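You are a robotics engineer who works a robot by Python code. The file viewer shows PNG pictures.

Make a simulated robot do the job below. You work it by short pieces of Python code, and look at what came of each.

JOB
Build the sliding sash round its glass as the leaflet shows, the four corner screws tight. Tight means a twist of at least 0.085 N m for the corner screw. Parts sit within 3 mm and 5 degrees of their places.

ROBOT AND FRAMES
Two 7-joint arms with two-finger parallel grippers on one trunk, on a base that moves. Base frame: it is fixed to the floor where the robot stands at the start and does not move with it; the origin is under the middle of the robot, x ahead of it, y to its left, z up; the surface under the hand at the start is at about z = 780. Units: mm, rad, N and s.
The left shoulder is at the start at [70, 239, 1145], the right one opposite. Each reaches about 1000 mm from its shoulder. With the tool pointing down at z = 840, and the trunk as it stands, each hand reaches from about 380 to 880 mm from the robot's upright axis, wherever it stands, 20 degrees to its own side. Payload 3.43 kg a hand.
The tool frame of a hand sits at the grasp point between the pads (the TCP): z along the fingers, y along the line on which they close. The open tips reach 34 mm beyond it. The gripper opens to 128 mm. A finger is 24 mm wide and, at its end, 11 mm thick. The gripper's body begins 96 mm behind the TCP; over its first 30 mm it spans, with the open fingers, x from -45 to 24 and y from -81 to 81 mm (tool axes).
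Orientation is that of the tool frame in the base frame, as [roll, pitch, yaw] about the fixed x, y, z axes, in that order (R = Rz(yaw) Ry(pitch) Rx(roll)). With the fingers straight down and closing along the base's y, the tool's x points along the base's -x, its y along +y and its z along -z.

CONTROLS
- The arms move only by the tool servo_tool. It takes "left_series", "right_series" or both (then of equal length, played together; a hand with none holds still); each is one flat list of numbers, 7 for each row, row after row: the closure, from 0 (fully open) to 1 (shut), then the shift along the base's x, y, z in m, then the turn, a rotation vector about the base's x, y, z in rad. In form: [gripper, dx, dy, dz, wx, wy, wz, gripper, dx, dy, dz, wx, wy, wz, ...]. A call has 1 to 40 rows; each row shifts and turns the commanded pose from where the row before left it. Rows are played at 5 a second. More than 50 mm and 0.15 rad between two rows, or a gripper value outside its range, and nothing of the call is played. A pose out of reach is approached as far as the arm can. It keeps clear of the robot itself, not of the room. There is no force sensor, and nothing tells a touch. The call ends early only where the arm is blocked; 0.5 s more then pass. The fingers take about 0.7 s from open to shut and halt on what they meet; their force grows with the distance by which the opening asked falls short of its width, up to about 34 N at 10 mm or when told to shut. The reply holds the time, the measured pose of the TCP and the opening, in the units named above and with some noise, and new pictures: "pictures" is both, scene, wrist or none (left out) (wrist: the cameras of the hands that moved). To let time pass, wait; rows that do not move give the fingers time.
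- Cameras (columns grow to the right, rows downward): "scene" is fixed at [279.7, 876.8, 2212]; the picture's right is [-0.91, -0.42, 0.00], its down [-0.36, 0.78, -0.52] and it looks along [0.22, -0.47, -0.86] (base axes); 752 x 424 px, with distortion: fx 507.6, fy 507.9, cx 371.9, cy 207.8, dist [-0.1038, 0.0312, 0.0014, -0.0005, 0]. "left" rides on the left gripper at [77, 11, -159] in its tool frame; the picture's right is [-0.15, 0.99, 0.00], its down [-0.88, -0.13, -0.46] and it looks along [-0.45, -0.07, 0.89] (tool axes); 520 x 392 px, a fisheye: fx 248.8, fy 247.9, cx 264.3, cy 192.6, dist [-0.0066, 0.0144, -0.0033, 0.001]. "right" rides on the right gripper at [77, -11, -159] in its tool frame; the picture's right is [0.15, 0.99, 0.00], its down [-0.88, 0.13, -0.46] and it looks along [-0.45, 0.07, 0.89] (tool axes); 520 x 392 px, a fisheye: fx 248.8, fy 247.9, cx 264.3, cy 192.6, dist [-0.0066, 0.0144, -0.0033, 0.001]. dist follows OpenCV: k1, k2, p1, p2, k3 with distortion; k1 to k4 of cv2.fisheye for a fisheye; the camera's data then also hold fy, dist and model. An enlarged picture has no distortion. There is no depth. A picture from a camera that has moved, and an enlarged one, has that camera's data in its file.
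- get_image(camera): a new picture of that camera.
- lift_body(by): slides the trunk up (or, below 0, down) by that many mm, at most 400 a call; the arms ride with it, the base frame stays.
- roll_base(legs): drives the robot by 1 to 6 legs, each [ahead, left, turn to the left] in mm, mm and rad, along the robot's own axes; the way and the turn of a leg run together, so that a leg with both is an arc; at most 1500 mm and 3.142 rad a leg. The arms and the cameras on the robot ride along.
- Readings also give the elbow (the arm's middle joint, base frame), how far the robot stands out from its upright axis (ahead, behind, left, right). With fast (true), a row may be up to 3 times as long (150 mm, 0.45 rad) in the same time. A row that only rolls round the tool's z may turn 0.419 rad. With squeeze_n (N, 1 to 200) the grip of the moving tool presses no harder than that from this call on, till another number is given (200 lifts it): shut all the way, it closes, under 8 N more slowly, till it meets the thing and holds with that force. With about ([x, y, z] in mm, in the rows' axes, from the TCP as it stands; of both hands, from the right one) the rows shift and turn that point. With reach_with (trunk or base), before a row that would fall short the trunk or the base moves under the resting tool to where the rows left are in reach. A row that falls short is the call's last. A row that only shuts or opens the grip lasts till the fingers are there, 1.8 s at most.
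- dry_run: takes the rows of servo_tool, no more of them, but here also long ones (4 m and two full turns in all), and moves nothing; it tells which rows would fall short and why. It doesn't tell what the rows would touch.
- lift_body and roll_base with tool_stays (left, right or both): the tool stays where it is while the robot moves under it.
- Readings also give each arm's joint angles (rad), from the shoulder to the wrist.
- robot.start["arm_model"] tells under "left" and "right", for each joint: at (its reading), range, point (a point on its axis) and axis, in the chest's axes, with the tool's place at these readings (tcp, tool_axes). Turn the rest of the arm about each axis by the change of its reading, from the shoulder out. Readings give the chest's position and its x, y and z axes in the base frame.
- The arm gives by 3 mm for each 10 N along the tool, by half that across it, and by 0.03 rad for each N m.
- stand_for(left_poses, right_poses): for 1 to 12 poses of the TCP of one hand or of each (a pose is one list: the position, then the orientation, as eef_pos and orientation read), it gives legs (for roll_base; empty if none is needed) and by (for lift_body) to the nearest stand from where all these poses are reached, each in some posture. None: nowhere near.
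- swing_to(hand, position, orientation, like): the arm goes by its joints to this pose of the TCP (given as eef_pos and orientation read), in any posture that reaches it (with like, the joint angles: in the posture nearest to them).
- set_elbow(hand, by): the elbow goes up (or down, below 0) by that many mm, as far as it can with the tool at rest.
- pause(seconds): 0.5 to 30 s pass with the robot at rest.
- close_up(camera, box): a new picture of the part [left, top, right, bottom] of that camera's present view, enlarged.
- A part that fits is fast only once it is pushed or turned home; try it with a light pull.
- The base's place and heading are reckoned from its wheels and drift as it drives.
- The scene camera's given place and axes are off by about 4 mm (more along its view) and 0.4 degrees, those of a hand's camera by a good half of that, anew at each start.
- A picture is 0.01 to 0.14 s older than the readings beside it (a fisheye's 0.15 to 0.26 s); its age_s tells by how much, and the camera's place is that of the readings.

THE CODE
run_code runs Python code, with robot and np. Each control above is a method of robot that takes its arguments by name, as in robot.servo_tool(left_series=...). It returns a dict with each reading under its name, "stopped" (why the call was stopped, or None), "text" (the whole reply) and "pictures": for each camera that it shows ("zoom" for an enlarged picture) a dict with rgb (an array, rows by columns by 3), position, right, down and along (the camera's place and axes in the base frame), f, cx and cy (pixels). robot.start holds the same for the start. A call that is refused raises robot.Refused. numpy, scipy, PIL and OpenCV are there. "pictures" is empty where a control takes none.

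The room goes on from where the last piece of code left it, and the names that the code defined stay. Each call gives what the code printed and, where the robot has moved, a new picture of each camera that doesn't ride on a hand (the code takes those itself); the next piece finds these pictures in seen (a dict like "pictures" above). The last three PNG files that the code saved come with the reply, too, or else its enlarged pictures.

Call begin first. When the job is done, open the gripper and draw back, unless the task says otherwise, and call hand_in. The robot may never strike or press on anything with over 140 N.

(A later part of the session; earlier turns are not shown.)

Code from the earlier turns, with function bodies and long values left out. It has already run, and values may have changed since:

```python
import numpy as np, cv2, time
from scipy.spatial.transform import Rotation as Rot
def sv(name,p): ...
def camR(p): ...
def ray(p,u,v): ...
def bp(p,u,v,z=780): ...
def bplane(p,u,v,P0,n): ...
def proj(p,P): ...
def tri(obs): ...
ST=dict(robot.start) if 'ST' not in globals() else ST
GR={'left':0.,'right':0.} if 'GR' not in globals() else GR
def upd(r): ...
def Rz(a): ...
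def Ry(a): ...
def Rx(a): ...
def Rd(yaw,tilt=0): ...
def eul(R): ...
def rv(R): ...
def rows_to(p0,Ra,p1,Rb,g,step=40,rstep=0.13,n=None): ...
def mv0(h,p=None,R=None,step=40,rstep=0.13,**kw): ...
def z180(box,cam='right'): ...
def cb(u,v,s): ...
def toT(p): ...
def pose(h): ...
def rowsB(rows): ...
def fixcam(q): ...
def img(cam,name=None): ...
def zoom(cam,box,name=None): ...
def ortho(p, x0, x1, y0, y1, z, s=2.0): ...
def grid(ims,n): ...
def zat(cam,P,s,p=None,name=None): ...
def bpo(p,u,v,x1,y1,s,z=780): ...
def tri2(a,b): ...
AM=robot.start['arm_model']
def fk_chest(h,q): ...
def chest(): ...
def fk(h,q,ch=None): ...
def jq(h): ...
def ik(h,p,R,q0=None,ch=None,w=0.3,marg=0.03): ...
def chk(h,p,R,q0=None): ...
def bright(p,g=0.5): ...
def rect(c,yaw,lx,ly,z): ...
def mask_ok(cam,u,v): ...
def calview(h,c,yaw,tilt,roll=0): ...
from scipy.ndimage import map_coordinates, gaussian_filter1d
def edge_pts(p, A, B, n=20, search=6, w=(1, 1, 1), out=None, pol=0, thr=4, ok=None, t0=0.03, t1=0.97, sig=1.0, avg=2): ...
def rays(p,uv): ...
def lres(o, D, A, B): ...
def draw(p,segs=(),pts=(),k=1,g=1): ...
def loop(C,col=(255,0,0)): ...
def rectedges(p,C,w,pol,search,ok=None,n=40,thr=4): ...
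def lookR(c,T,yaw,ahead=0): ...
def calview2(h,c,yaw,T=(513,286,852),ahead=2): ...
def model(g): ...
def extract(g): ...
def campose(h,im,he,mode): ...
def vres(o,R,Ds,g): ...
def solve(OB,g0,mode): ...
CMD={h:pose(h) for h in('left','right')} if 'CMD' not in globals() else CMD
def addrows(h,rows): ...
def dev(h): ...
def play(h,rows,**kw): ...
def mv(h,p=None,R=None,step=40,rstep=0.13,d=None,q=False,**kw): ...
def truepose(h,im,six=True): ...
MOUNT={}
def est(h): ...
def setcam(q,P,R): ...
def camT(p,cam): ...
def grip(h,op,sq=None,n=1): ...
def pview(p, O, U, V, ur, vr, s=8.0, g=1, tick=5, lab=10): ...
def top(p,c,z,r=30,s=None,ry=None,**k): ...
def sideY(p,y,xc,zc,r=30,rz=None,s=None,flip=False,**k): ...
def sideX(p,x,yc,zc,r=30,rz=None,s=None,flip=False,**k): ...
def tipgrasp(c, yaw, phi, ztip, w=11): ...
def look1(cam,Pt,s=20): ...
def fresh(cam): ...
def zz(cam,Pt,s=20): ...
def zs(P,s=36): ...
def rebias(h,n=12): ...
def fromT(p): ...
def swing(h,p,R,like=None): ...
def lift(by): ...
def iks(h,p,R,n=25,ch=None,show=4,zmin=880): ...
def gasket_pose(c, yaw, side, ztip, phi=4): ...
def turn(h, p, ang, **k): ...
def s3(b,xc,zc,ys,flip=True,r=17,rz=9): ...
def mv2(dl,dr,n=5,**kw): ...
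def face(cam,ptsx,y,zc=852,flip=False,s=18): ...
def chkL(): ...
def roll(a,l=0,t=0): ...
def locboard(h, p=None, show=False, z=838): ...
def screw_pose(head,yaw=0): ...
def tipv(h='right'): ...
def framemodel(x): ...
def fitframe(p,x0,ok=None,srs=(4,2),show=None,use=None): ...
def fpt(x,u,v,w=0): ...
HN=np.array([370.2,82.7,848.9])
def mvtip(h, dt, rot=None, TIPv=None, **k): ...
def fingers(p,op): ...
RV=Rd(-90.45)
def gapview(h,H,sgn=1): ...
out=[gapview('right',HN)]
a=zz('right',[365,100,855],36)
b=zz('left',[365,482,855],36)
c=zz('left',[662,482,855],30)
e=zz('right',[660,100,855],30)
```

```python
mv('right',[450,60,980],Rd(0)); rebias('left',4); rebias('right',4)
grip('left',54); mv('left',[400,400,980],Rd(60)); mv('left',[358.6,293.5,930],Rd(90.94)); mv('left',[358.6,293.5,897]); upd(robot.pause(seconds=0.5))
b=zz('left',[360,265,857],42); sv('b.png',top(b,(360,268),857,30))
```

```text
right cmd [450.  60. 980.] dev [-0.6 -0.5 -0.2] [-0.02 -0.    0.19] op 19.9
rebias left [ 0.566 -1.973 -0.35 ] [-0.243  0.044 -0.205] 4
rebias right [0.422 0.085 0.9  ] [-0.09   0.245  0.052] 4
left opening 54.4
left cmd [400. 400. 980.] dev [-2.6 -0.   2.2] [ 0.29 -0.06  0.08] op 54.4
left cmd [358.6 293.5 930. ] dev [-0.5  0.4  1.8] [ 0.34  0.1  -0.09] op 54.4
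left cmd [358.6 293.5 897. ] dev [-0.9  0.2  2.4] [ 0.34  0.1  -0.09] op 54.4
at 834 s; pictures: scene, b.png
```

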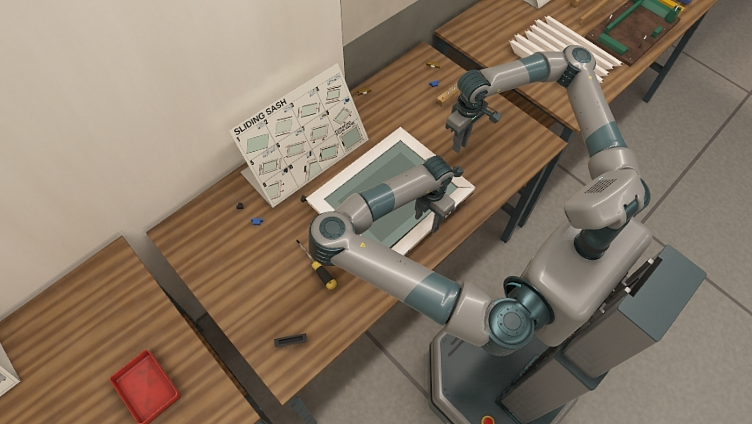

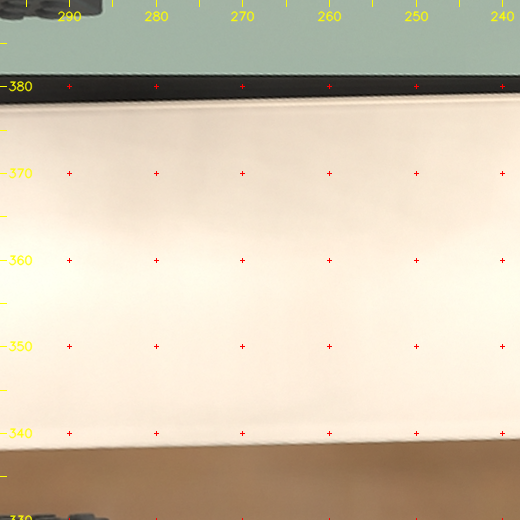

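```python
mv('left',[358.8,293.5,886.2],step=3); grip('left',0,sq=20)
mv('left',[363,291.3,886.2],Rd(89.6),step=1); mv('left',d=[2,0,0],step=1); upd(robot.pause(seconds=0.5))
a=zz('right',[365,100,855],36); c=zz('left',[378,265,857],22)
sv('a.png',grid([top(a,(365,97),857,32),top(c,(380,265),857,12)],2))
```

```text
left cmd [358.8 293.5 886.2] dev [-0.2  0.3  1.3] [ 0.34  0.1  -0.09] op 54.4
left opening 39.4
left cmd [363.  291.3 886.2] dev [-2.2 -0.3  1.3] [0.29 0.38 0.16] op 39.4
left cmd [365.  291.3 886.2] dev [-3.9 -0.4  1.4] [0.35 0.61 0.22] op 39.4
at 839 s; pictures: scene, a.png
```

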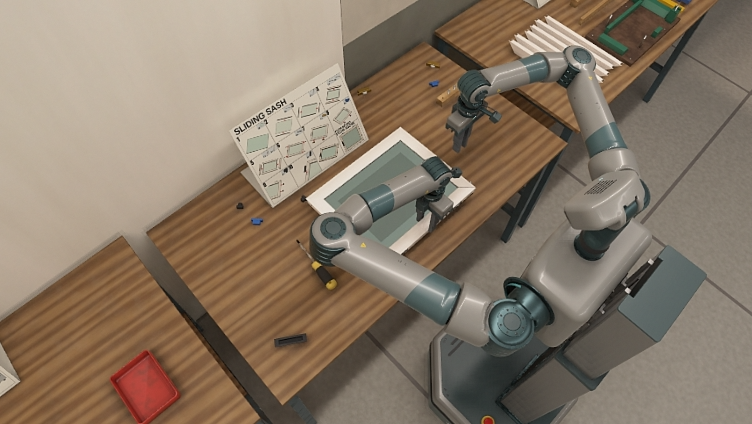

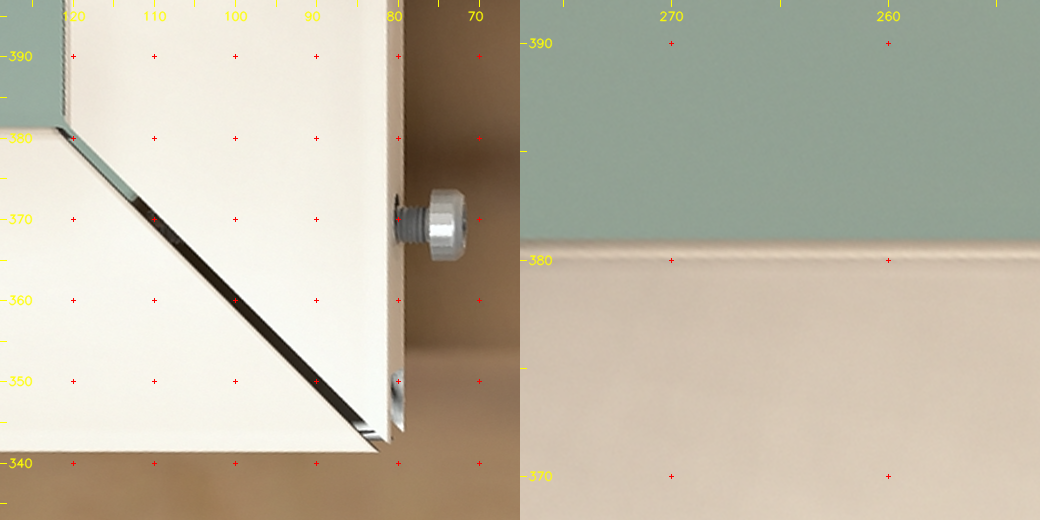

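```python
import inspect,os
print(sorted(os.listdir('/workdir'))[:80])
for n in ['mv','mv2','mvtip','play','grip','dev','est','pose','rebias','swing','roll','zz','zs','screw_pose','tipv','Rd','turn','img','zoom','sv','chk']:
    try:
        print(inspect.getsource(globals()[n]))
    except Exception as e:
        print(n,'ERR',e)
```

```text
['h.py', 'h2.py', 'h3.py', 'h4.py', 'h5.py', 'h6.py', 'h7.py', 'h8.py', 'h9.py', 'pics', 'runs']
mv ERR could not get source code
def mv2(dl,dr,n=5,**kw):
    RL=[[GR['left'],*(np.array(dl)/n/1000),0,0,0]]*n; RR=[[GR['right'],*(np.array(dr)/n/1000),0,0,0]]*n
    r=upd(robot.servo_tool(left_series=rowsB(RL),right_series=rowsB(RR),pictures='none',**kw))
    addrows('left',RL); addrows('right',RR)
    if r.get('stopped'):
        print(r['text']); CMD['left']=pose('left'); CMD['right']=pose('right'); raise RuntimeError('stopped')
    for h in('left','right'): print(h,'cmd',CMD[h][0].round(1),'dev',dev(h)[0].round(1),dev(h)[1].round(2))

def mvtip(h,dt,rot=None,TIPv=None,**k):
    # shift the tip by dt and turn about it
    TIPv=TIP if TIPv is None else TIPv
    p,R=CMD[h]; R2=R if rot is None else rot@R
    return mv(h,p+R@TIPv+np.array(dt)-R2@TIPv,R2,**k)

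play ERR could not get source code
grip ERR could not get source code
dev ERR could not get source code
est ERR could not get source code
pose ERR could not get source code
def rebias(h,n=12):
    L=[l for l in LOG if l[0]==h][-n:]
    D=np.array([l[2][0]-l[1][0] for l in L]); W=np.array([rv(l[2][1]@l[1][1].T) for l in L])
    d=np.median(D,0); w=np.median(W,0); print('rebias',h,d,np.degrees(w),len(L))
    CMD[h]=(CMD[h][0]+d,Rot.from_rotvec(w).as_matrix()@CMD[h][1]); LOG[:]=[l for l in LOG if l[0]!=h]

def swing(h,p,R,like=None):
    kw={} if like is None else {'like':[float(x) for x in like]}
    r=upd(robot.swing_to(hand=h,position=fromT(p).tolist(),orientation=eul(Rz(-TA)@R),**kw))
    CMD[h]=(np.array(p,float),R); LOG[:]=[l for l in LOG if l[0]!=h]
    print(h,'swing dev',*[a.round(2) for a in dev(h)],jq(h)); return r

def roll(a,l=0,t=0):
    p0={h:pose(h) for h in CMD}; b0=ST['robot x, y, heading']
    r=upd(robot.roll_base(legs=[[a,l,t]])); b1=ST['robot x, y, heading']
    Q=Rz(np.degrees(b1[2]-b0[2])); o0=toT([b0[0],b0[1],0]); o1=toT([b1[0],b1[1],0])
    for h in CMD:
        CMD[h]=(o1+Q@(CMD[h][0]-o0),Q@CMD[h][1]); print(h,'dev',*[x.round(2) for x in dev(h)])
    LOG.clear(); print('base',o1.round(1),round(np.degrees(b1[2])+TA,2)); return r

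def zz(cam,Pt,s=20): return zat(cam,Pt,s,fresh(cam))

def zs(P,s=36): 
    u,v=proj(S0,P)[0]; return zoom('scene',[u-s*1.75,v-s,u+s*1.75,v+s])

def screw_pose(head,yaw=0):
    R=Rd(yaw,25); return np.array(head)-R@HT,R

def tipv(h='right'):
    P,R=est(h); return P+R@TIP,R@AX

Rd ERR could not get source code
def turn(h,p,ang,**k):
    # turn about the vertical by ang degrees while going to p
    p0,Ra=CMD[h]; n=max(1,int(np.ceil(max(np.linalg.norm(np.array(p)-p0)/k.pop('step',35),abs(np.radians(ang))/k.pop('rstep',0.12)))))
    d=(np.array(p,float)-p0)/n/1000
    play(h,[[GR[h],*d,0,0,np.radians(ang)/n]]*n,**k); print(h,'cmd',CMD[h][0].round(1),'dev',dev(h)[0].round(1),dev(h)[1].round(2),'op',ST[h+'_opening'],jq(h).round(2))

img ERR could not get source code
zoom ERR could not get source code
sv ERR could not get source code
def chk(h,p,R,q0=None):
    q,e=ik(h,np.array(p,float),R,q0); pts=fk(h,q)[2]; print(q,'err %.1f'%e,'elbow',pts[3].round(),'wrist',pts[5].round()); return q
at 839 s; pictures: none, as the robot has not moved
```

```python
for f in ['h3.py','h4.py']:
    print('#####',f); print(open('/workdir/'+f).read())
for h in CMD: print(h,CMD[h][0].round(1),dev(h),jq(h),GR[h])
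a=img('right'); b=img('left'); s=img('scene')
sv('r',a['rgb']); sv('l',b['rgb']); sv('s',s['rgb'])
```

```text
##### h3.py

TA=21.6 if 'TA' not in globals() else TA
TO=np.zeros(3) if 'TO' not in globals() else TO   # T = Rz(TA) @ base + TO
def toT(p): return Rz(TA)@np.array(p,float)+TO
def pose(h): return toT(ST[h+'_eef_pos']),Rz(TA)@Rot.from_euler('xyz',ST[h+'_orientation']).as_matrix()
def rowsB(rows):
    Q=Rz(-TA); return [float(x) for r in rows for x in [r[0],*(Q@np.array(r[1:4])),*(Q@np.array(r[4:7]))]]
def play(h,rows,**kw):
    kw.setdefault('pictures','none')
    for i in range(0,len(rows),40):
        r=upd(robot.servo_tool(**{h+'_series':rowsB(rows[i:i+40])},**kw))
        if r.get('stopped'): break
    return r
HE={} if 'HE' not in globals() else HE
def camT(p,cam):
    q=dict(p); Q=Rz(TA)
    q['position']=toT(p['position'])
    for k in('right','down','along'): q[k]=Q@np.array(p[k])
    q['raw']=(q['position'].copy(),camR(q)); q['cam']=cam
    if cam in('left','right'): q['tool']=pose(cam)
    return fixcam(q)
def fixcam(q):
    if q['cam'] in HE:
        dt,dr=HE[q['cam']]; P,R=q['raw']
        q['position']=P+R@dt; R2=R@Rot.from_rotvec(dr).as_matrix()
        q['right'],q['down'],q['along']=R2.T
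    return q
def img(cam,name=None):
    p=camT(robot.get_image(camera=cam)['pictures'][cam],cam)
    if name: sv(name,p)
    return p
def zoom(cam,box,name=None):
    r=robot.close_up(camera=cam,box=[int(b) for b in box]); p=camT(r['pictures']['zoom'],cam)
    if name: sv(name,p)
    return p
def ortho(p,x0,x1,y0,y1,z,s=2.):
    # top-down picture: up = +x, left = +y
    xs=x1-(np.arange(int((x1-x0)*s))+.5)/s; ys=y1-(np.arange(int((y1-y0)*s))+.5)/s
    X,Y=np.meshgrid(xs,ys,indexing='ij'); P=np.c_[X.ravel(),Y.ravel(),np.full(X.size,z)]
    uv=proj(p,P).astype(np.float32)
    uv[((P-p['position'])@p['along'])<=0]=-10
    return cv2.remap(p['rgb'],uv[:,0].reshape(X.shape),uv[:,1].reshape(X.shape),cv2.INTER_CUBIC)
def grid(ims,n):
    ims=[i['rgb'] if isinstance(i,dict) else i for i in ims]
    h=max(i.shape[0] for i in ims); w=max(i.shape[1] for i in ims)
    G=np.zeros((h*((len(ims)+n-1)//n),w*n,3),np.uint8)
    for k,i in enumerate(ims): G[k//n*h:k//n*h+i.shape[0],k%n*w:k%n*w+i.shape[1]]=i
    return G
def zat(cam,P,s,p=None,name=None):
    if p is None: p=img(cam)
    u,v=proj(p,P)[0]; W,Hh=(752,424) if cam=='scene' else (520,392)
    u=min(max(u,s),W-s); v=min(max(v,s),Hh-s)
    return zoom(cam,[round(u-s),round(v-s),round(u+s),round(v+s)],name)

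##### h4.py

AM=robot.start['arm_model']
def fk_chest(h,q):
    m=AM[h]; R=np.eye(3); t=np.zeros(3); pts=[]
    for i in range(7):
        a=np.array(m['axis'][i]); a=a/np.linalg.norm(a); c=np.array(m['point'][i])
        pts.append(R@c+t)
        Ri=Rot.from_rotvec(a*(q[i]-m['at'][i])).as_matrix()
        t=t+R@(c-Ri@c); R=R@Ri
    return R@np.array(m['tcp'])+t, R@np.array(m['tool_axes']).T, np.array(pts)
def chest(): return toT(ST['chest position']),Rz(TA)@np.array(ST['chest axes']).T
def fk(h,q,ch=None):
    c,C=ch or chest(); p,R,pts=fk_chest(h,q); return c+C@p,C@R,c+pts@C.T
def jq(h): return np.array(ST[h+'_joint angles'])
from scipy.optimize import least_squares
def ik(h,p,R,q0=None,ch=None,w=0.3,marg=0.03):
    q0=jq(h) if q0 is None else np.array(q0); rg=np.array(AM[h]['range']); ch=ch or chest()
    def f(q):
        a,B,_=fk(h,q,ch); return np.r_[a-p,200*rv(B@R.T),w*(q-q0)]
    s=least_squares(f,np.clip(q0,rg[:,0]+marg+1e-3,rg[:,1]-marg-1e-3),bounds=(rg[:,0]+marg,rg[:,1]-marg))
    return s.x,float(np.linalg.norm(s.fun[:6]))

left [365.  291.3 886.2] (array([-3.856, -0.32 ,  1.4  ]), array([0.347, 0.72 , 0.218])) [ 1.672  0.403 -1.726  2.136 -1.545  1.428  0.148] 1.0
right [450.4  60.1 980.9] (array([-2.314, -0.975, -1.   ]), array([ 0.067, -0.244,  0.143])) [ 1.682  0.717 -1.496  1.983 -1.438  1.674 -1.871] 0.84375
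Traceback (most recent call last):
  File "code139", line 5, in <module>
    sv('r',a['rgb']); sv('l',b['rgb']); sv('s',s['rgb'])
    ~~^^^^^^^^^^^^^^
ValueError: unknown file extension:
at 839 s; pictures: none, as the robot has not moved
```

```python
sv('r.png',a['rgb']); sv('l.png',b['rgb']); sv('s.png',s['rgb'])
print(AM['right']['range'], AM['left']['range'])
print(ST.keys())
print(MOUNT)
```

```text
[[-1.15192, 2.96706], [-0.40143, 2.56563], [-2.56563, 2.56563], [0.03491, 2.51327], [-2.86234, 2.86234], [-2.00713, 2.00713], [-3.00197, 3.00197]] [[-1.15192, 2.96706], [-0.40143, 2.56563], [-2.56563, 2.56563], [0.03491, 2.51327], [-2.86234, 2.86234], [-2.00713, 2.00713], [-3.00197, 3.00197]]
dict_keys(['stopped', 'text', 't', 'left_eef_pos', 'left_orientation', 'left_opening', 'left_joint angles', 'left_elbow', 'right_eef_pos', 'right_orientation', 'right_opening', 'right_joint angles', 'right_elbow', 'trunk travel left (down, up)', 'robot x, y, heading', 'stands out', 'chest position', 'chest axes', 'pictures', 'arm_model', "left joints allow a turn about the tool's z of", "right joints allow a turn about the tool's z of", 'right hand out of reach, approached as far as the arm can', 'left hand out of reach, approached as far as the arm can'])
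{'left': (array([  76.947,    8.588, -161.116]), array([[-0.14 , -0.879, -0.455],
       [ 0.99 , -0.128, -0.056],
       [-0.009, -0.458,  0.889]])), 'right': (array([  77.682,  -10.465, -156.394]), array([[ 0.145, -0.878, -0.456],
       [ 0.989,  0.126,  0.072],
       [-0.006, -0.461,  0.887]]))}
at 839 s; pictures: r.png, l.png, s.png
```

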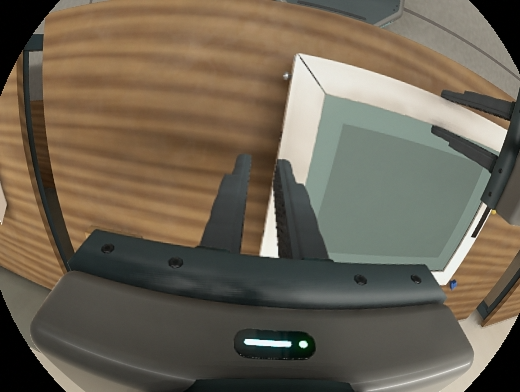

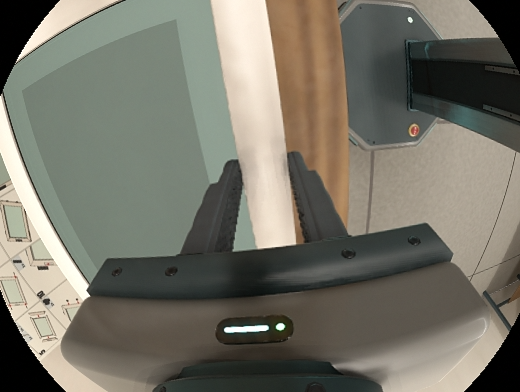

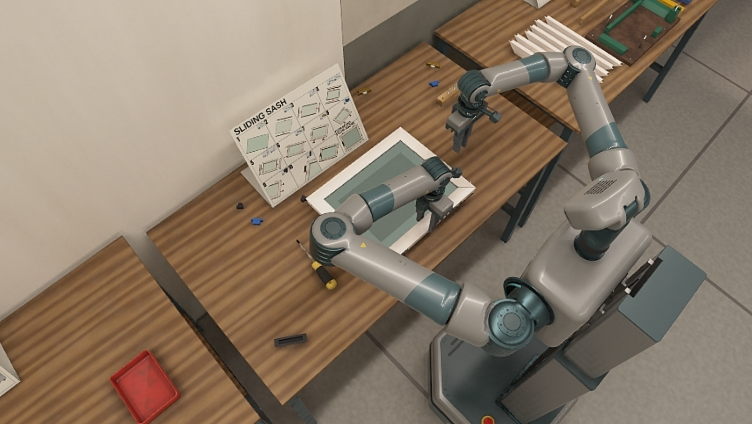

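```python
z=zz('right',[362,92,855],26)
A=top(z,[365,95],857,r=32,s=10,tick=1,lab=10)
sv('a.png',A); sv('b.png',z)
S0=img('scene')
z2=zs([362,490,857],30); sv('c.png',z2)
```

```text
at 839 s; pictures: a.png, b.png, c.png
```

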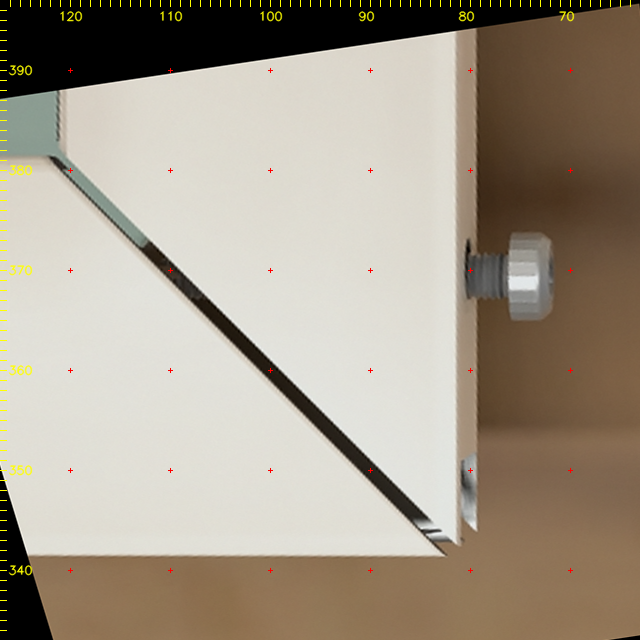

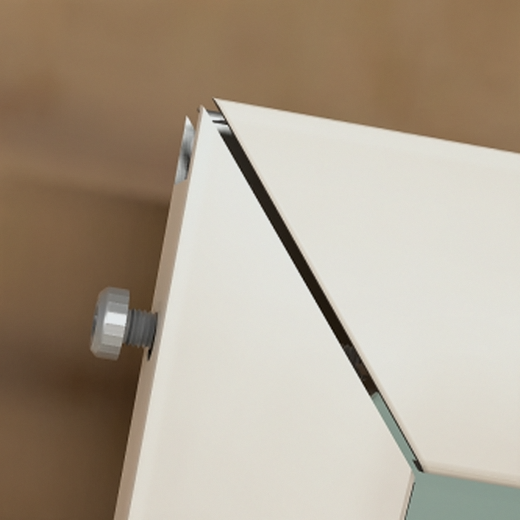

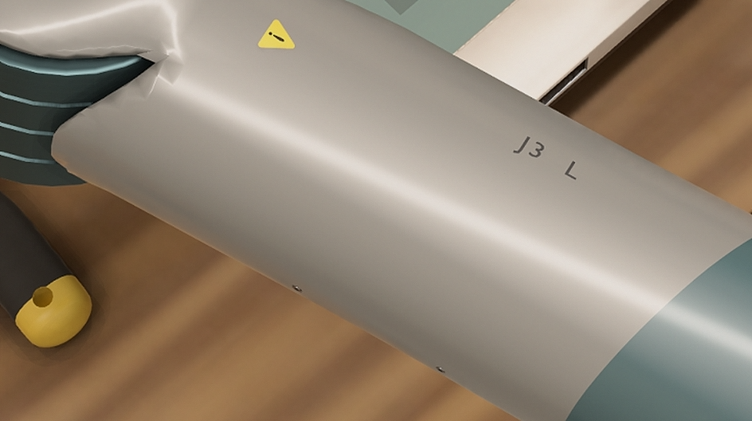

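```python
mv('left',d=[0,-1.6,0]); robot.pause(seconds=0.7)
z=zz('right',[362,92,855],26)
A=top(z,[365,95],857,r=32,s=10,tick=1,lab=10)
sv('a.png',A)
```

```text
left cmd [365.  289.7 886.2] dev [-1.5  0.2  1.7] [0.23 0.78 0.22] op 39.4
at 840 s; pictures: scene, a.png
```

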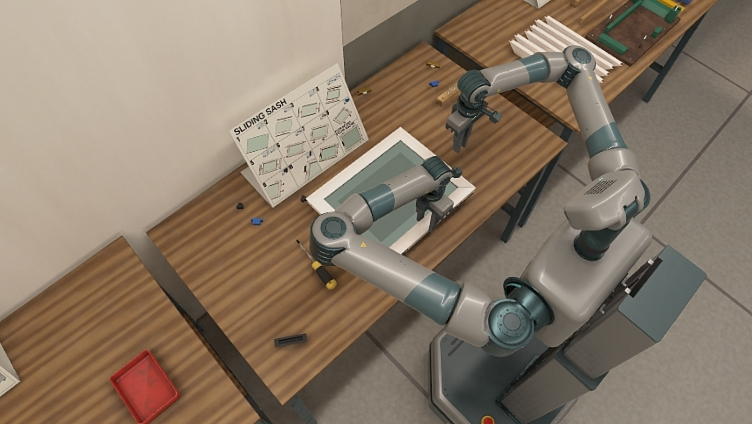

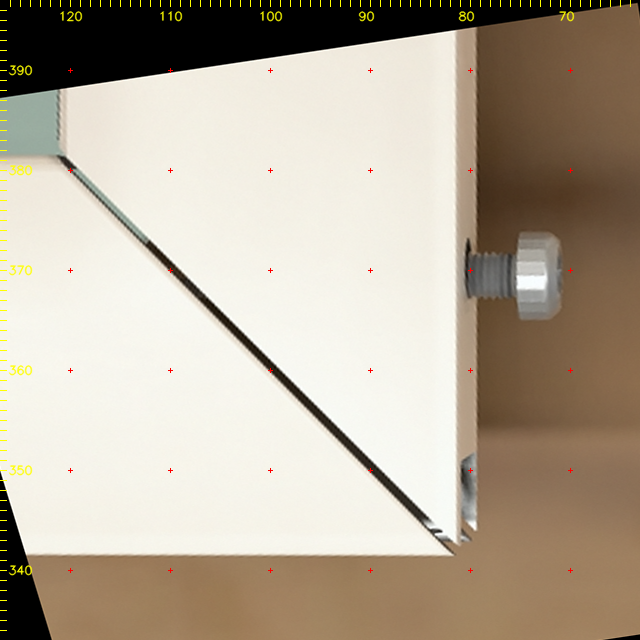

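```python
def axrot(ax,deg): return Rot.from_rotvec(np.radians(deg)*np.array(ax,float)).as_matrix()
AXR=Rz(-0.45)@np.array([0,1.,0])
def strokepose(C,th,ax=AXR,Rv=None,back=29.):
    Rv=RV if Rv is None else Rv
    R=axrot(ax,th)@Rv; return np.array(C)-back*R[:,2],R
C=np.array([369.5,66,848.5])
q=jq('right')
q=chk('right',*strokepose(C,0),q); q00=q
for th in (15,30,45,60):
    print(th,end=' '); q=chk('right',*strokepose(C,th),q)
q=q00
for th in (-15,-30,-45,-60,-75):
    print(th,end=' '); q=chk('right',*strokepose(C,th),q)
print(chest())
```

```text
[ 1.486  0.762 -1.542  2.234 -1.636  1.586 -0.093] err 0.0 elbow [ 303. -266. 1111.] wrist [ 370.   66. 1114.]
15 [ 1.462  0.715 -1.522  2.012 -1.401  1.654 -0.256] err 0.0 elbow [ 315. -249. 1102.] wrist [ 438.   65. 1104.]
30 [ 1.424  0.648 -1.522  1.782 -1.211  1.769 -0.386] err 0.0 elbow [ 330. -226. 1087.] wrist [ 502.   65. 1078.]
45 [ 1.376  0.568 -1.536  1.547 -1.055  1.914 -0.485] err 0.0 elbow [ 344. -196. 1066.] wrist [ 557.   65. 1036.]
60 [ 1.436  0.47  -1.777  1.31  -0.818  1.977 -0.65 ] err 0.0 elbow [ 364. -159. 1078.] wrist [599.  64. 981.]
-15 [ 1.46   0.781 -1.559  2.439 -1.933  1.612  0.085] err 0.0 elbow [ 297. -272. 1102.] wrist [ 301.   67. 1104.]
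-30 [ 1.817  0.657 -2.067  2.483 -2.13   1.367  0.366] err 31.1 elbow [ 322. -232. 1210.] wrist [ 280.   80. 1086.]
-45 [ 1.842  0.434 -2.252  2.483 -2.342  1.492  0.685] err 66.6 elbow [ 362. -151. 1225.] wrist [ 259.  116. 1045.]
-60 [ 1.689  0.065 -2.536  2.483 -2.606  1.977  1.217] err 74.5 elbow [ 401.   -3. 1162.] wrist [188. 145. 945.]
-75 [ 1.656  0.186 -2.536  2.483 -2.832  1.977  1.087] err 87.4 elbow [ 397.  -54. 1147.] wrist [197. 121. 939.]
(array([ -92.854,  246.746, 1137.4  ]), array([[ 1.   ,  0.001,  0.004],
       [-0.001,  1.   , -0.   ],
       [-0.004,  0.   ,  1.   ]]))
at 840 s; pictures: none, as the robot has not moved
```

```python
t0=time.time()
mv('right',[420,40,960],Rd(-45))
mv('right',[369.5,63,925],RV)
mv('right',[369.5,63,893],RV); robot.pause(seconds=0.6)
print(time.time()-t0, ST['t'])
z=zz('right',[369.5,76,850],26); sv('a.png',z)
sv('b.png',top(z,[369.5,76],848.5,r=22,s=12,tick=1,lab=5))
sv('c.png',img('right'))
```

```text
right cmd [420.  40. 960.] dev [-1.3 -0.8 -0.7] [ 0.02 -0.02  0.16] op 19.9
right cmd [369.5  63.  925. ] dev [-1.6  0.9 -0.8] [-0.46 -0.09  0.06] op 19.9
right cmd [369.5  63.  893. ] dev [-0.8  0.3 -0.1] [-0.46  0.04  0.12] op 19.9
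9.61108684539795 844.8
at 845 s; pictures: scene, a.png, b.png, c.png
```

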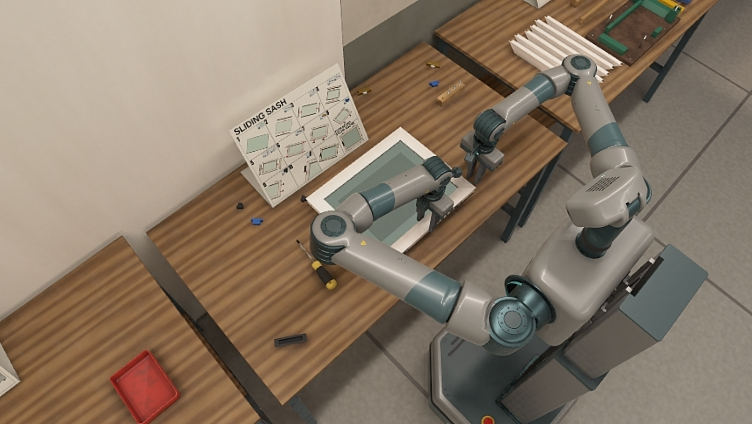

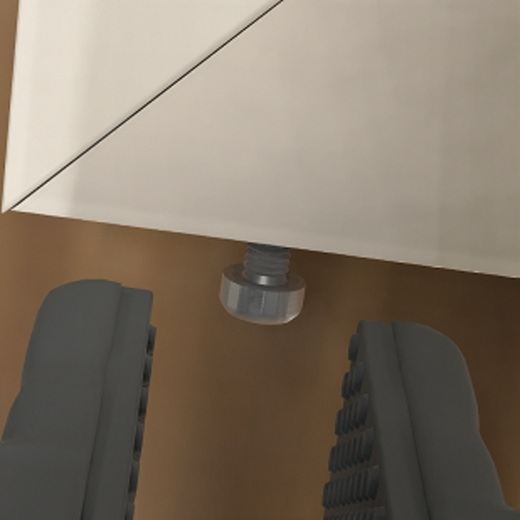

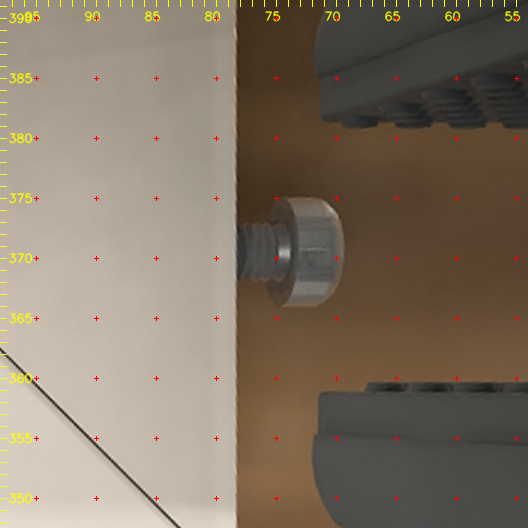

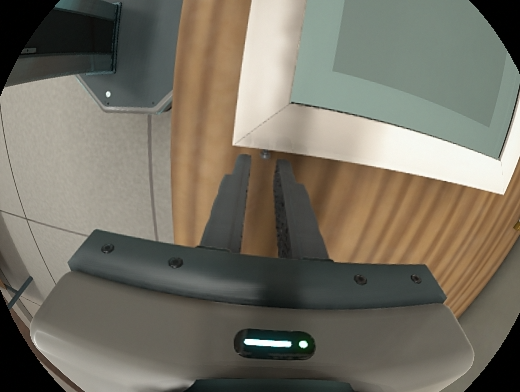

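```python
src='''
def axrot(ax,deg): return Rot.from_rotvec(np.radians(deg)*np.array(ax,float)).as_matrix()
def strokepose(C,th,ax,Rv,back=29.):
    R=axrot(ax,th)@Rv; return np.array(C,float)-back*R[:,2],R
def seq(h,items,**kw):
    # items: (closure, p, R); one row each
    p0,R0_=CMD[h]; rows=[]
    for g,p,R in items:
        if p is None: p,R=p0,R0_
        rows.append([g,*((np.array(p)-p0)/1000),*rv(R@R0_.T)]); p0,R0_=np.array(p,float),R
    GR[h]=items[-1][0]
    return play(h,rows,**kw)
def arc(g,C0,C1,t0,t1,ax,Rv,back=29.,dth=8.):
    n=max(1,int(np.ceil(abs(t1-t0)/dth)))
    return [(g,*strokepose(np.array(C0)+(np.array(C1)-np.array(C0))*k/n,t0+(t1-t0)*k/n,ax,Rv,back)) for k in range(1,n+1)]
def stroke(h,C,ax,Rv,t0,t1,push=1.5,op=15,sq=20,back=29.,ret=True,log=None,dth=8.):
    go=1-op/128.; C=np.array(C,float); adv=0.8*(t1-t0)/360.
    W=lambda g,n=1:[(g,None,None)]*n
    seq(h,W(1.)+[(1.,*strokepose(C+ax*push,t0,ax,Rv,back))]+arc(1.,C+ax*push,C+ax*(push+adv),t0,t1,ax,Rv,back,dth),squeeze_n=sq)
    o=ST[h+'_opening']; d=dev(h)
    if log is not None: log.append((o,d))
    it=[(1.,*strokepose(C+ax*adv,t1,ax,Rv,back))]+W(1.)+W(go)
    if ret: it+=arc(go,C+ax*adv,C+ax*adv,t1,t0,ax,Rv,back)
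    seq(h,it)
    return o,d
'''
open('/workdir/h10.py','w').write(src); exec(src)
C=np.array([370.3,64,848.5])
mv('right',*strokepose(C+[0,0,15],-12,AXR,RV)); grip('right',15)
mv('right',*strokepose(C,-12,AXR,RV))
t0=time.time()
for i in range(3):
    o,d=stroke('right',C,AXR,RV,-12,48); print(i,o,d[0].round(1),d[1].round(2),ST['t'])
    C=C+AXR*0.8/6
robot.pause(seconds=0.5); print(time.time()-t0)
z=zz('right',[369.5,76,850],26); sv('a.png',z)
sv('b.png',top(z,[369.5,76],848.5,r=22,s=12,tick=1,lab=5))
```

```text
right cmd [364.3  64.  891.9] dev [-1.6 -0.  -0.8] [-0.34  0.05  0.12] op 19.9
right opening 15.1
right cmd [364.3  64.  876.9] dev [-0.7  0.4 -0.9] [-0.34  0.17  0.12] op 15.1
0 8.0 [-1.3 -1.5 -1.6] [-0.11  0.22  0.29] 853.6
1 8.1 [-0.2 -0.  -1.9] [0.12 0.28 0.46] 859.5
2 7.9 [-0.9 -1.3  0.1] [0.12 0.39 0.35] 865.3
35.71564030647278
at 866 s; pictures: scene, a.png, b.png
```

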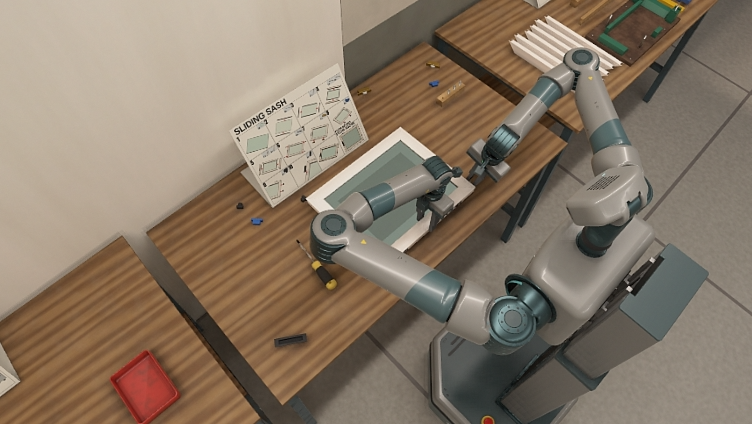

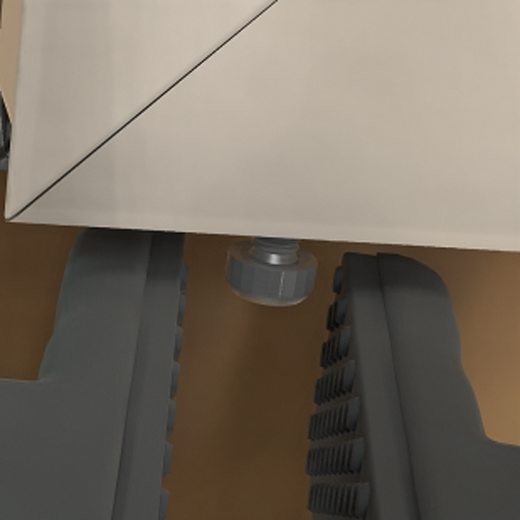

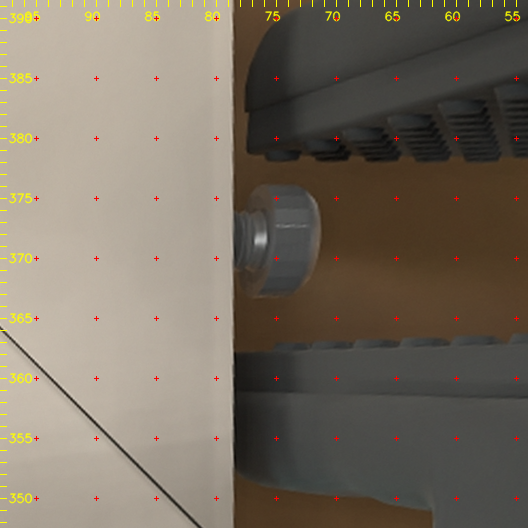

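```python
def headmeas(h,xc,yf,sg=1,zc=848.5,show=None):
    # sg=+1: head on the -Y side of the face at yf.  returns (edge Y, head end Y, head X) in the plane zc
    z=zz(h,[xc,yf-sg*5,zc],22)
    xs=np.arange(xc-14,xc+14,.05); ys=yf+sg*np.arange(-18,4,.05)
    Xg,Yg=np.meshgrid(xs,ys,indexing='ij'); uv=proj(z,np.c_[Xg.ravel(),Yg.ravel(),np.full(Xg.size,zc)]).astype(np.float32)
    a=cv2.remap(z['rgb'],uv[:,0].reshape(Xg.shape),uv[:,1].reshape(Xg.shape),cv2.INTER_LINEAR).astype(float)
    lum=a.mean(2); sat=(a[...,0]-a[...,2])/(a[...,0]+a[...,2]+1)
    pr=gaussian_filter1d(np.median(lum,0),3,order=1); ie=int(np.argmax(pr[200:]))+200
    m=(sat<0.2); m[:,ie-10:]=False
    from scipy.ndimage import label
    lb,n=label(m); i0=len(xs)//2; cand=lb[i0-30:i0+30,max(ie-120,0):ie-10]; cand=cand[cand>0]
    if len(cand)==0: return ys[ie],None,None
    k=np.bincount(cand).argmax(); mm=lb==k
    jj=np.where(mm.sum(0)>40)[0]; j0=jj.min(); col=np.where(mm[:,min(j0+45,ie-11)])[0]
    if show: sv(show,top(z,[xc,yf-sg*5],zc,r=18,s=14,tick=1,lab=5))
    return round(ys[ie],2),round(ys[j0],2),round(xs[col].mean(),2),round(len(col)*.05,1),'out %.2f'%(abs(ys[ie]-ys[j0]))
print(headmeas('right',371,81))
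C[0]=370.8; C[1]=65.3
mv('right',*strokepose(C,-12,AXR,RV))
for i in range(6):
    o,d=stroke('right',C,AXR,RV,-12,48,push=1.2); robot.pause(seconds=0.5)
    print(i,o,d[0].round(1),d[1].round(2),headmeas('right',371,81,show='a.png'))
    C=C+AXR*0.8/6
```

```text
(np.float64(78.55), np.float64(71.35), np.float64(371.58), 9.1, 'out 7.20')
right cmd [364.8  65.3 876.9] dev [ 0.1 -0.7 -1.4] [-0.06  0.22  0.17] op 15.2
0 7.7 [-0.9 -0.9 -2. ] [0.   0.39 0.52] (np.float64(77.65), np.float64(70.95), np.float64(371.03), 9.0, 'out 6.70')
1 7.8 [-1.4 -2.2 -0.5] [0.   0.33 0.23] (np.float64(77.5), np.float64(71.15), np.float64(371.35), 9.1, 'out 6.35')
2 8.0 [-0.2  0.1 -0.7] [0.29 0.22 0.35] (np.float64(78.55), np.float64(72.65), np.float64(372.38), 9.1, 'out 5.90')
3 7.9 [-1.5 -0.7 -0.7] [0.12 0.39 0.4 ] (np.float64(77.7), np.float64(72.1), np.float64(371.45), 9.1, 'out 5.60')
4 8.1 [-1.2 -2.1 -0.8] [0.17 0.45 0.35] (np.float64(78.15), np.float64(72.85), np.float64(372.2), 9.1, 'out 5.30')
5 8.0 [-1.3 -2.  -1.6] [0.12 0.39 0.29] (np.float64(77.65), np.float64(72.75), np.float64(373.05), 9.1, 'out 4.90')
at 905 s; pictures: scene, a.png
```

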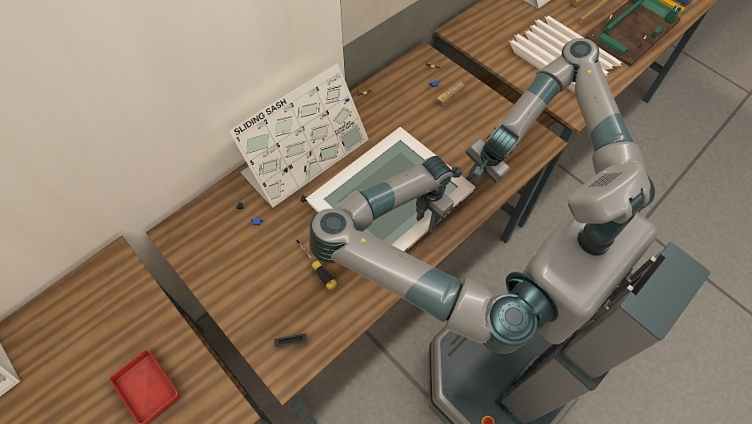

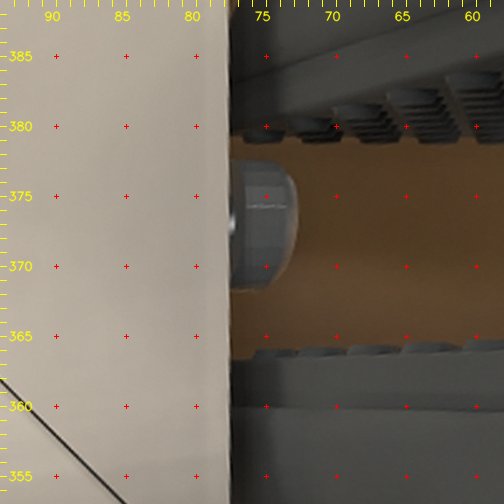

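```python
print('left dev',dev('left'))
mv('left',d=[-1.0,0,0])
C=np.array([371.8,66.8,848.5])
mv('right',*strokepose(C,-12,AXR,RV))
for i in range(4):
    o,d=stroke('right',C,AXR,RV,-12,48,push=0.5); robot.pause(seconds=0.5)
    print(i,o,d[0].round(1),d[1].round(2),headmeas('right',372,81,show='a.png'),dev('left')[0].round(1))
    C=C+AXR*0.1
sv('b.png',zz('right',[372,76,850],30))
```

```text
left dev (array([-2.279,  0.828,  1.1  ]), array([0.517, 0.433, 0.332]))
left cmd [364.  289.7 886.2] dev [-1.3  0.8  1.1] [0.52 0.43 0.33] op 39.4
right cmd [365.8  66.8 876.9] dev [-0.1 -0.7 -1.1] [-0.4   0.22  0.12] op 14.8
0 7.8 [-1.9 -2.  -1.2] [0.23 0.56 0.29] (np.float64(77.1), np.float64(72.9), np.float64(372.3), 9.1, 'out 4.20') [-1.8  0.7  1.1]
1 8.2 [-1.6 -1.5 -0.4] [-0.11  0.39  0.4 ] (np.float64(77.2), np.float64(73.1), np.float64(371.4), 9.1, 'out 4.10') [-1.7  0.6  1. ]
2 8.0 [-1.2 -1.4 -0.3] [0.18 0.79 0.06] (np.float64(77.1), np.float64(73.25), np.float64(371.3), 9.2, 'out 3.85') [-1.9  0.7  0.9]
3 7.2 [-2.9 -2.4 -0.6] [0.   0.39 0.46] (np.float64(77.35), np.float64(73.85), np.float64(372.0), 9.1, 'out 3.50') [-1.8  0.7  0.9]
at 931 s; pictures: scene, a.png, b.png
```

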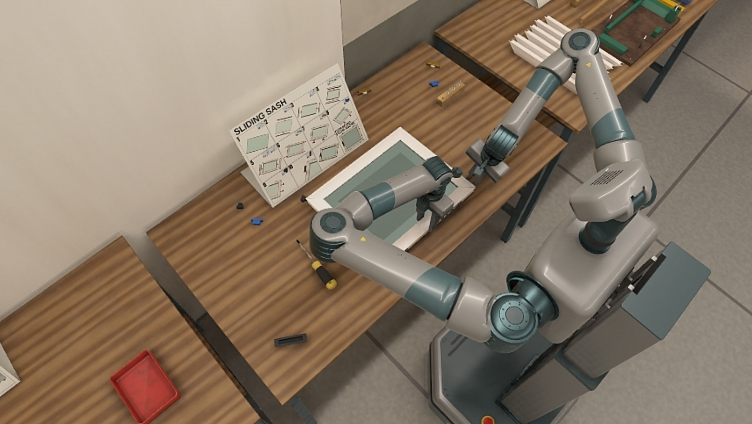

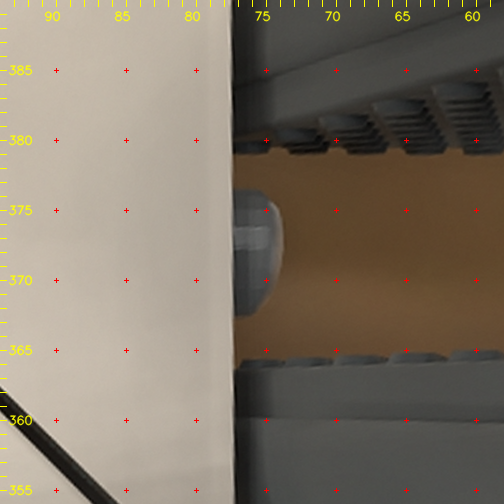

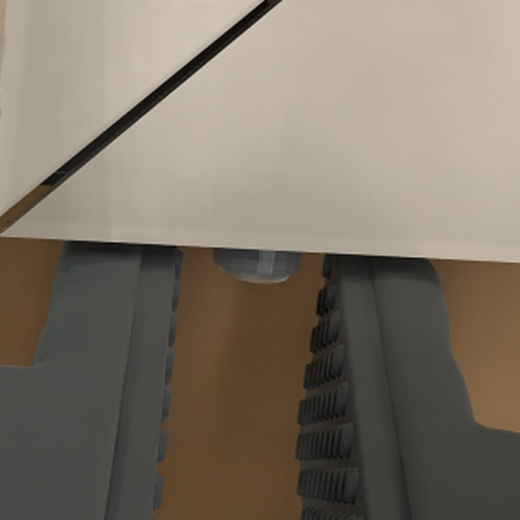

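```python
C=np.array([371.3,66.8,848.5])
mv('right',*strokepose(C,0,AXR,RV)); robot.pause(seconds=0.5)
z0=zz('right',[366,86,850],30)
grip('right',0,sq=20); mv('right',d=[0,-2.5,0]); robot.pause(seconds=0.5); print(dev('right'),dev('left'))
z1=zz('right',[366,86,850],30)
mv('right',d=[0,2.5,0]); robot.pause(seconds=0.5)
grip('right',15); robot.pause(seconds=0.5)
z2=zz('right',[366,86,850],30)
sv('a.png',grid([z0,z1,z2],3))
print(headmeas('right',372,81))
```

```text
right cmd [371.3  66.8 877.5] dev [-3.  -2.4 -1.6] [-0.12 -0.15  0.17] op 14.6
right opening 7.9
right cmd [371.3  64.3 877.5] dev [-1.4 -0.6 -0.2] [-0.   -0.03  0.06] op 7.9
(array([-1.355, -0.644, -0.2  ]), array([-0.   , -0.034,  0.06 ])) (array([-1.062, -0.806,  0.6  ]), array([0.288, 0.319, 0.217]))
right cmd [371.3  66.8 877.5] dev [-1.9 -3.  -0.8] [-0.11 -0.03  0.06] op 7.9
right opening 14.9
(np.float64(78.0), np.float64(74.0), np.float64(370.58), 8.9, 'out 4.00')
at 937 s; pictures: scene, a.png
```

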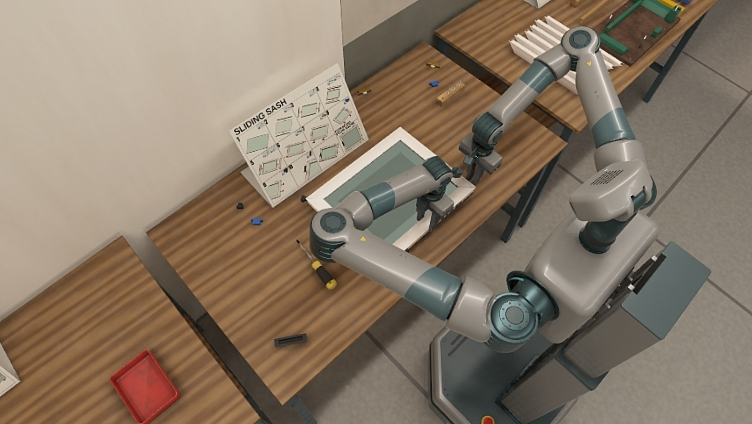

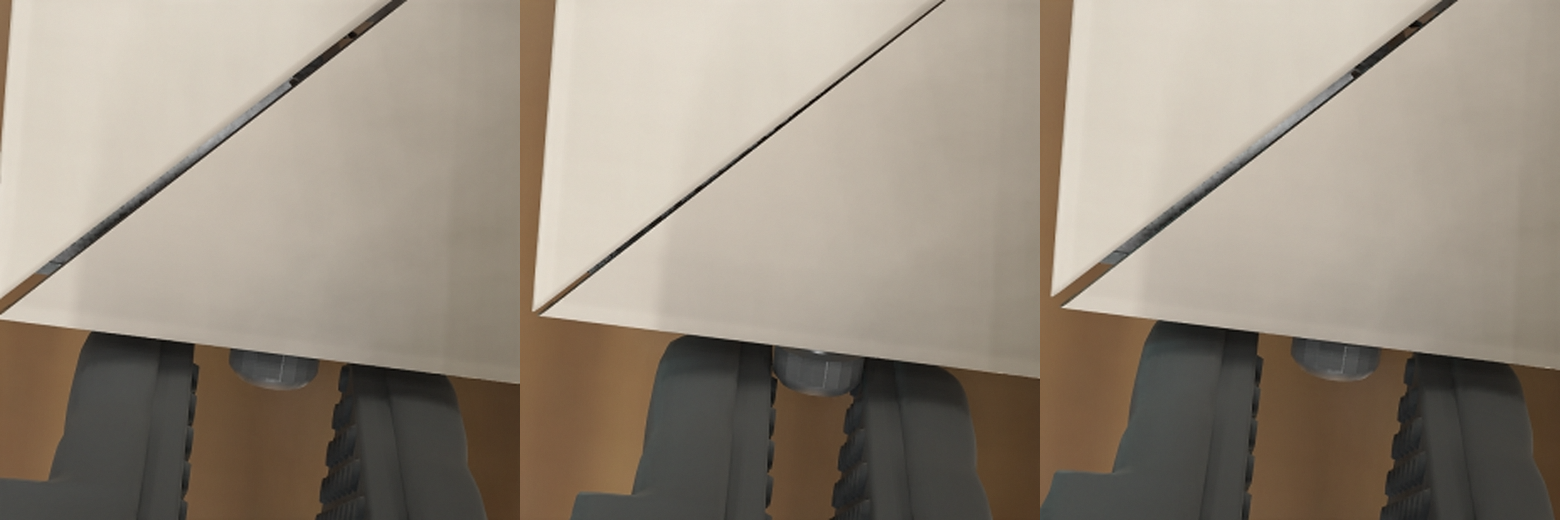

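```python
mv('left',d=[0,-1.5,0])
C=np.array([371.0,65.0,848.5])
mv('right',*strokepose(C,-12,AXR,RV))
for i in range(8):
    o,d=stroke('right',C,AXR,RV,-12,48,push=0.0); robot.pause(seconds=0.5)
    print(i,o,d[0].round(1),d[1].round(2),headmeas('right',372,81,show='a.png'),dev('left')[0].round(1))
    C=C+AXR*0.1
sv('b.png',zz('right',[366,86,850],30))
```

```text
left cmd [364.  288.2 886.2] dev [-0.9  0.3  0.6] [0.29 0.32 0.1 ] op 39.4
right cmd [365.   65.  876.9] dev [-0.2 -3.1  0.7] [-0.46  0.11 -0.05] op 14.9
0 7.3 [-1.8 -2.1 -0.9] [0.29 0.33 0.35] (np.float64(75.4), np.float64(71.7), np.float64(371.55), 9.2, 'out 3.70') [-1.6 -0.8  0.5]
1 7.3 [-1.3 -2.  -1.3] [0.17 0.51 0.29] (np.float64(76.35), np.float64(73.6), np.float64(372.58), 9.0, 'out 2.75') [-1.5 -0.7  0.5]
2 7.9 [-1.4 -2.4 -0.7] [-0.06  0.33  0.17] (np.float64(74.15), np.float64(71.7), np.float64(371.0), 8.8, 'out 2.45') [-1.4 -0.6  0.5]
3 7.6 [-2.1 -2.3 -1.3] [-0.05  0.56  0.29] (np.float64(76.3), np.float64(73.85), np.float64(371.63), 8.8, 'out 2.45') [-1.4 -0.5  0.5]
4 7.6 [-1.3 -2.1 -0. ] [0.12 0.33 0.18] (np.float64(75.55), np.float64(73.15), np.float64(371.7), 8.7, 'out 2.40') [-1.5 -0.6  0.5]
5 7.7 [-1.  -2.1  0.2] [ 0.12  0.62 -0.05] (np.float64(74.7), np.float64(72.25), np.float64(370.0), 8.7, 'out 2.45') [-1.5 -0.4  0.5]
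6 7.6 [ 0.  -2.1 -0.3] [-0.05  0.45  0.12] (np.float64(77.5), np.float64(75.05), np.float64(371.75), 8.8, 'out 2.45') [-1.4 -0.5  0.5]
7 0.0 [-0.8 -2.7 -1.2] [-0.17  0.16  0.4 ] (np.float64(77.3), np.float64(74.2), np.float64(372.05), 9.1, 'out 3.10') [-1.5 -0.8  0.4]
at 989 s; pictures: scene, a.png, b.png
```

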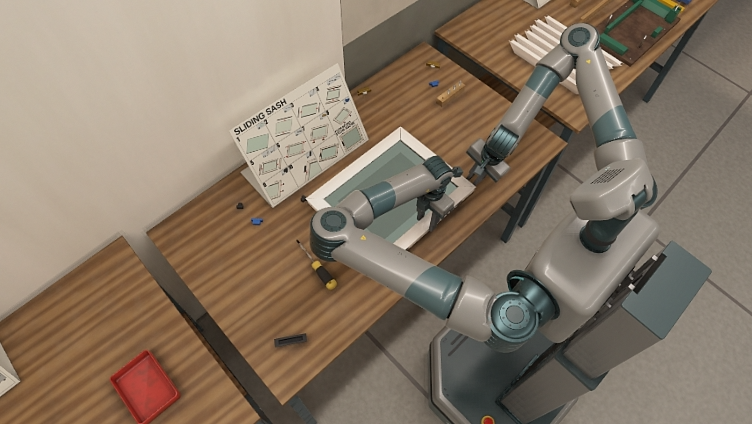

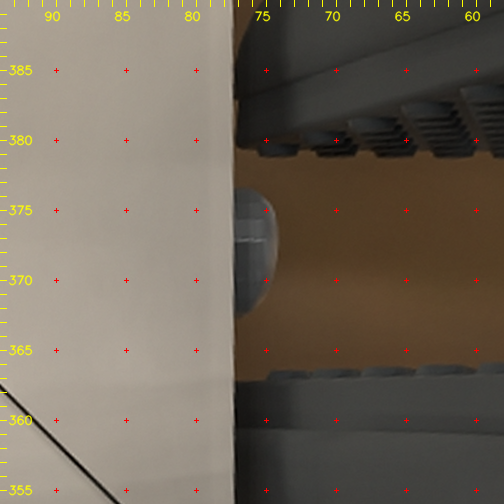

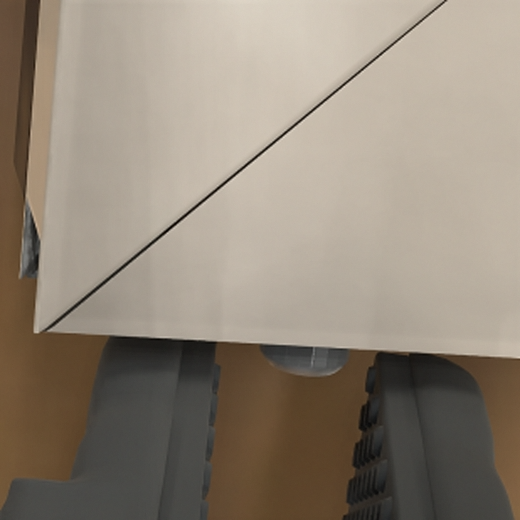

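```python
S0=img('scene')
sv('a.png',zs([665,110,857],26))
p=img('right'); sv('b.png',p)
sv('c.png',zz('right',[660,110,857],30))
```

```text
at 989 s; pictures: a.png, b.png, c.png
```

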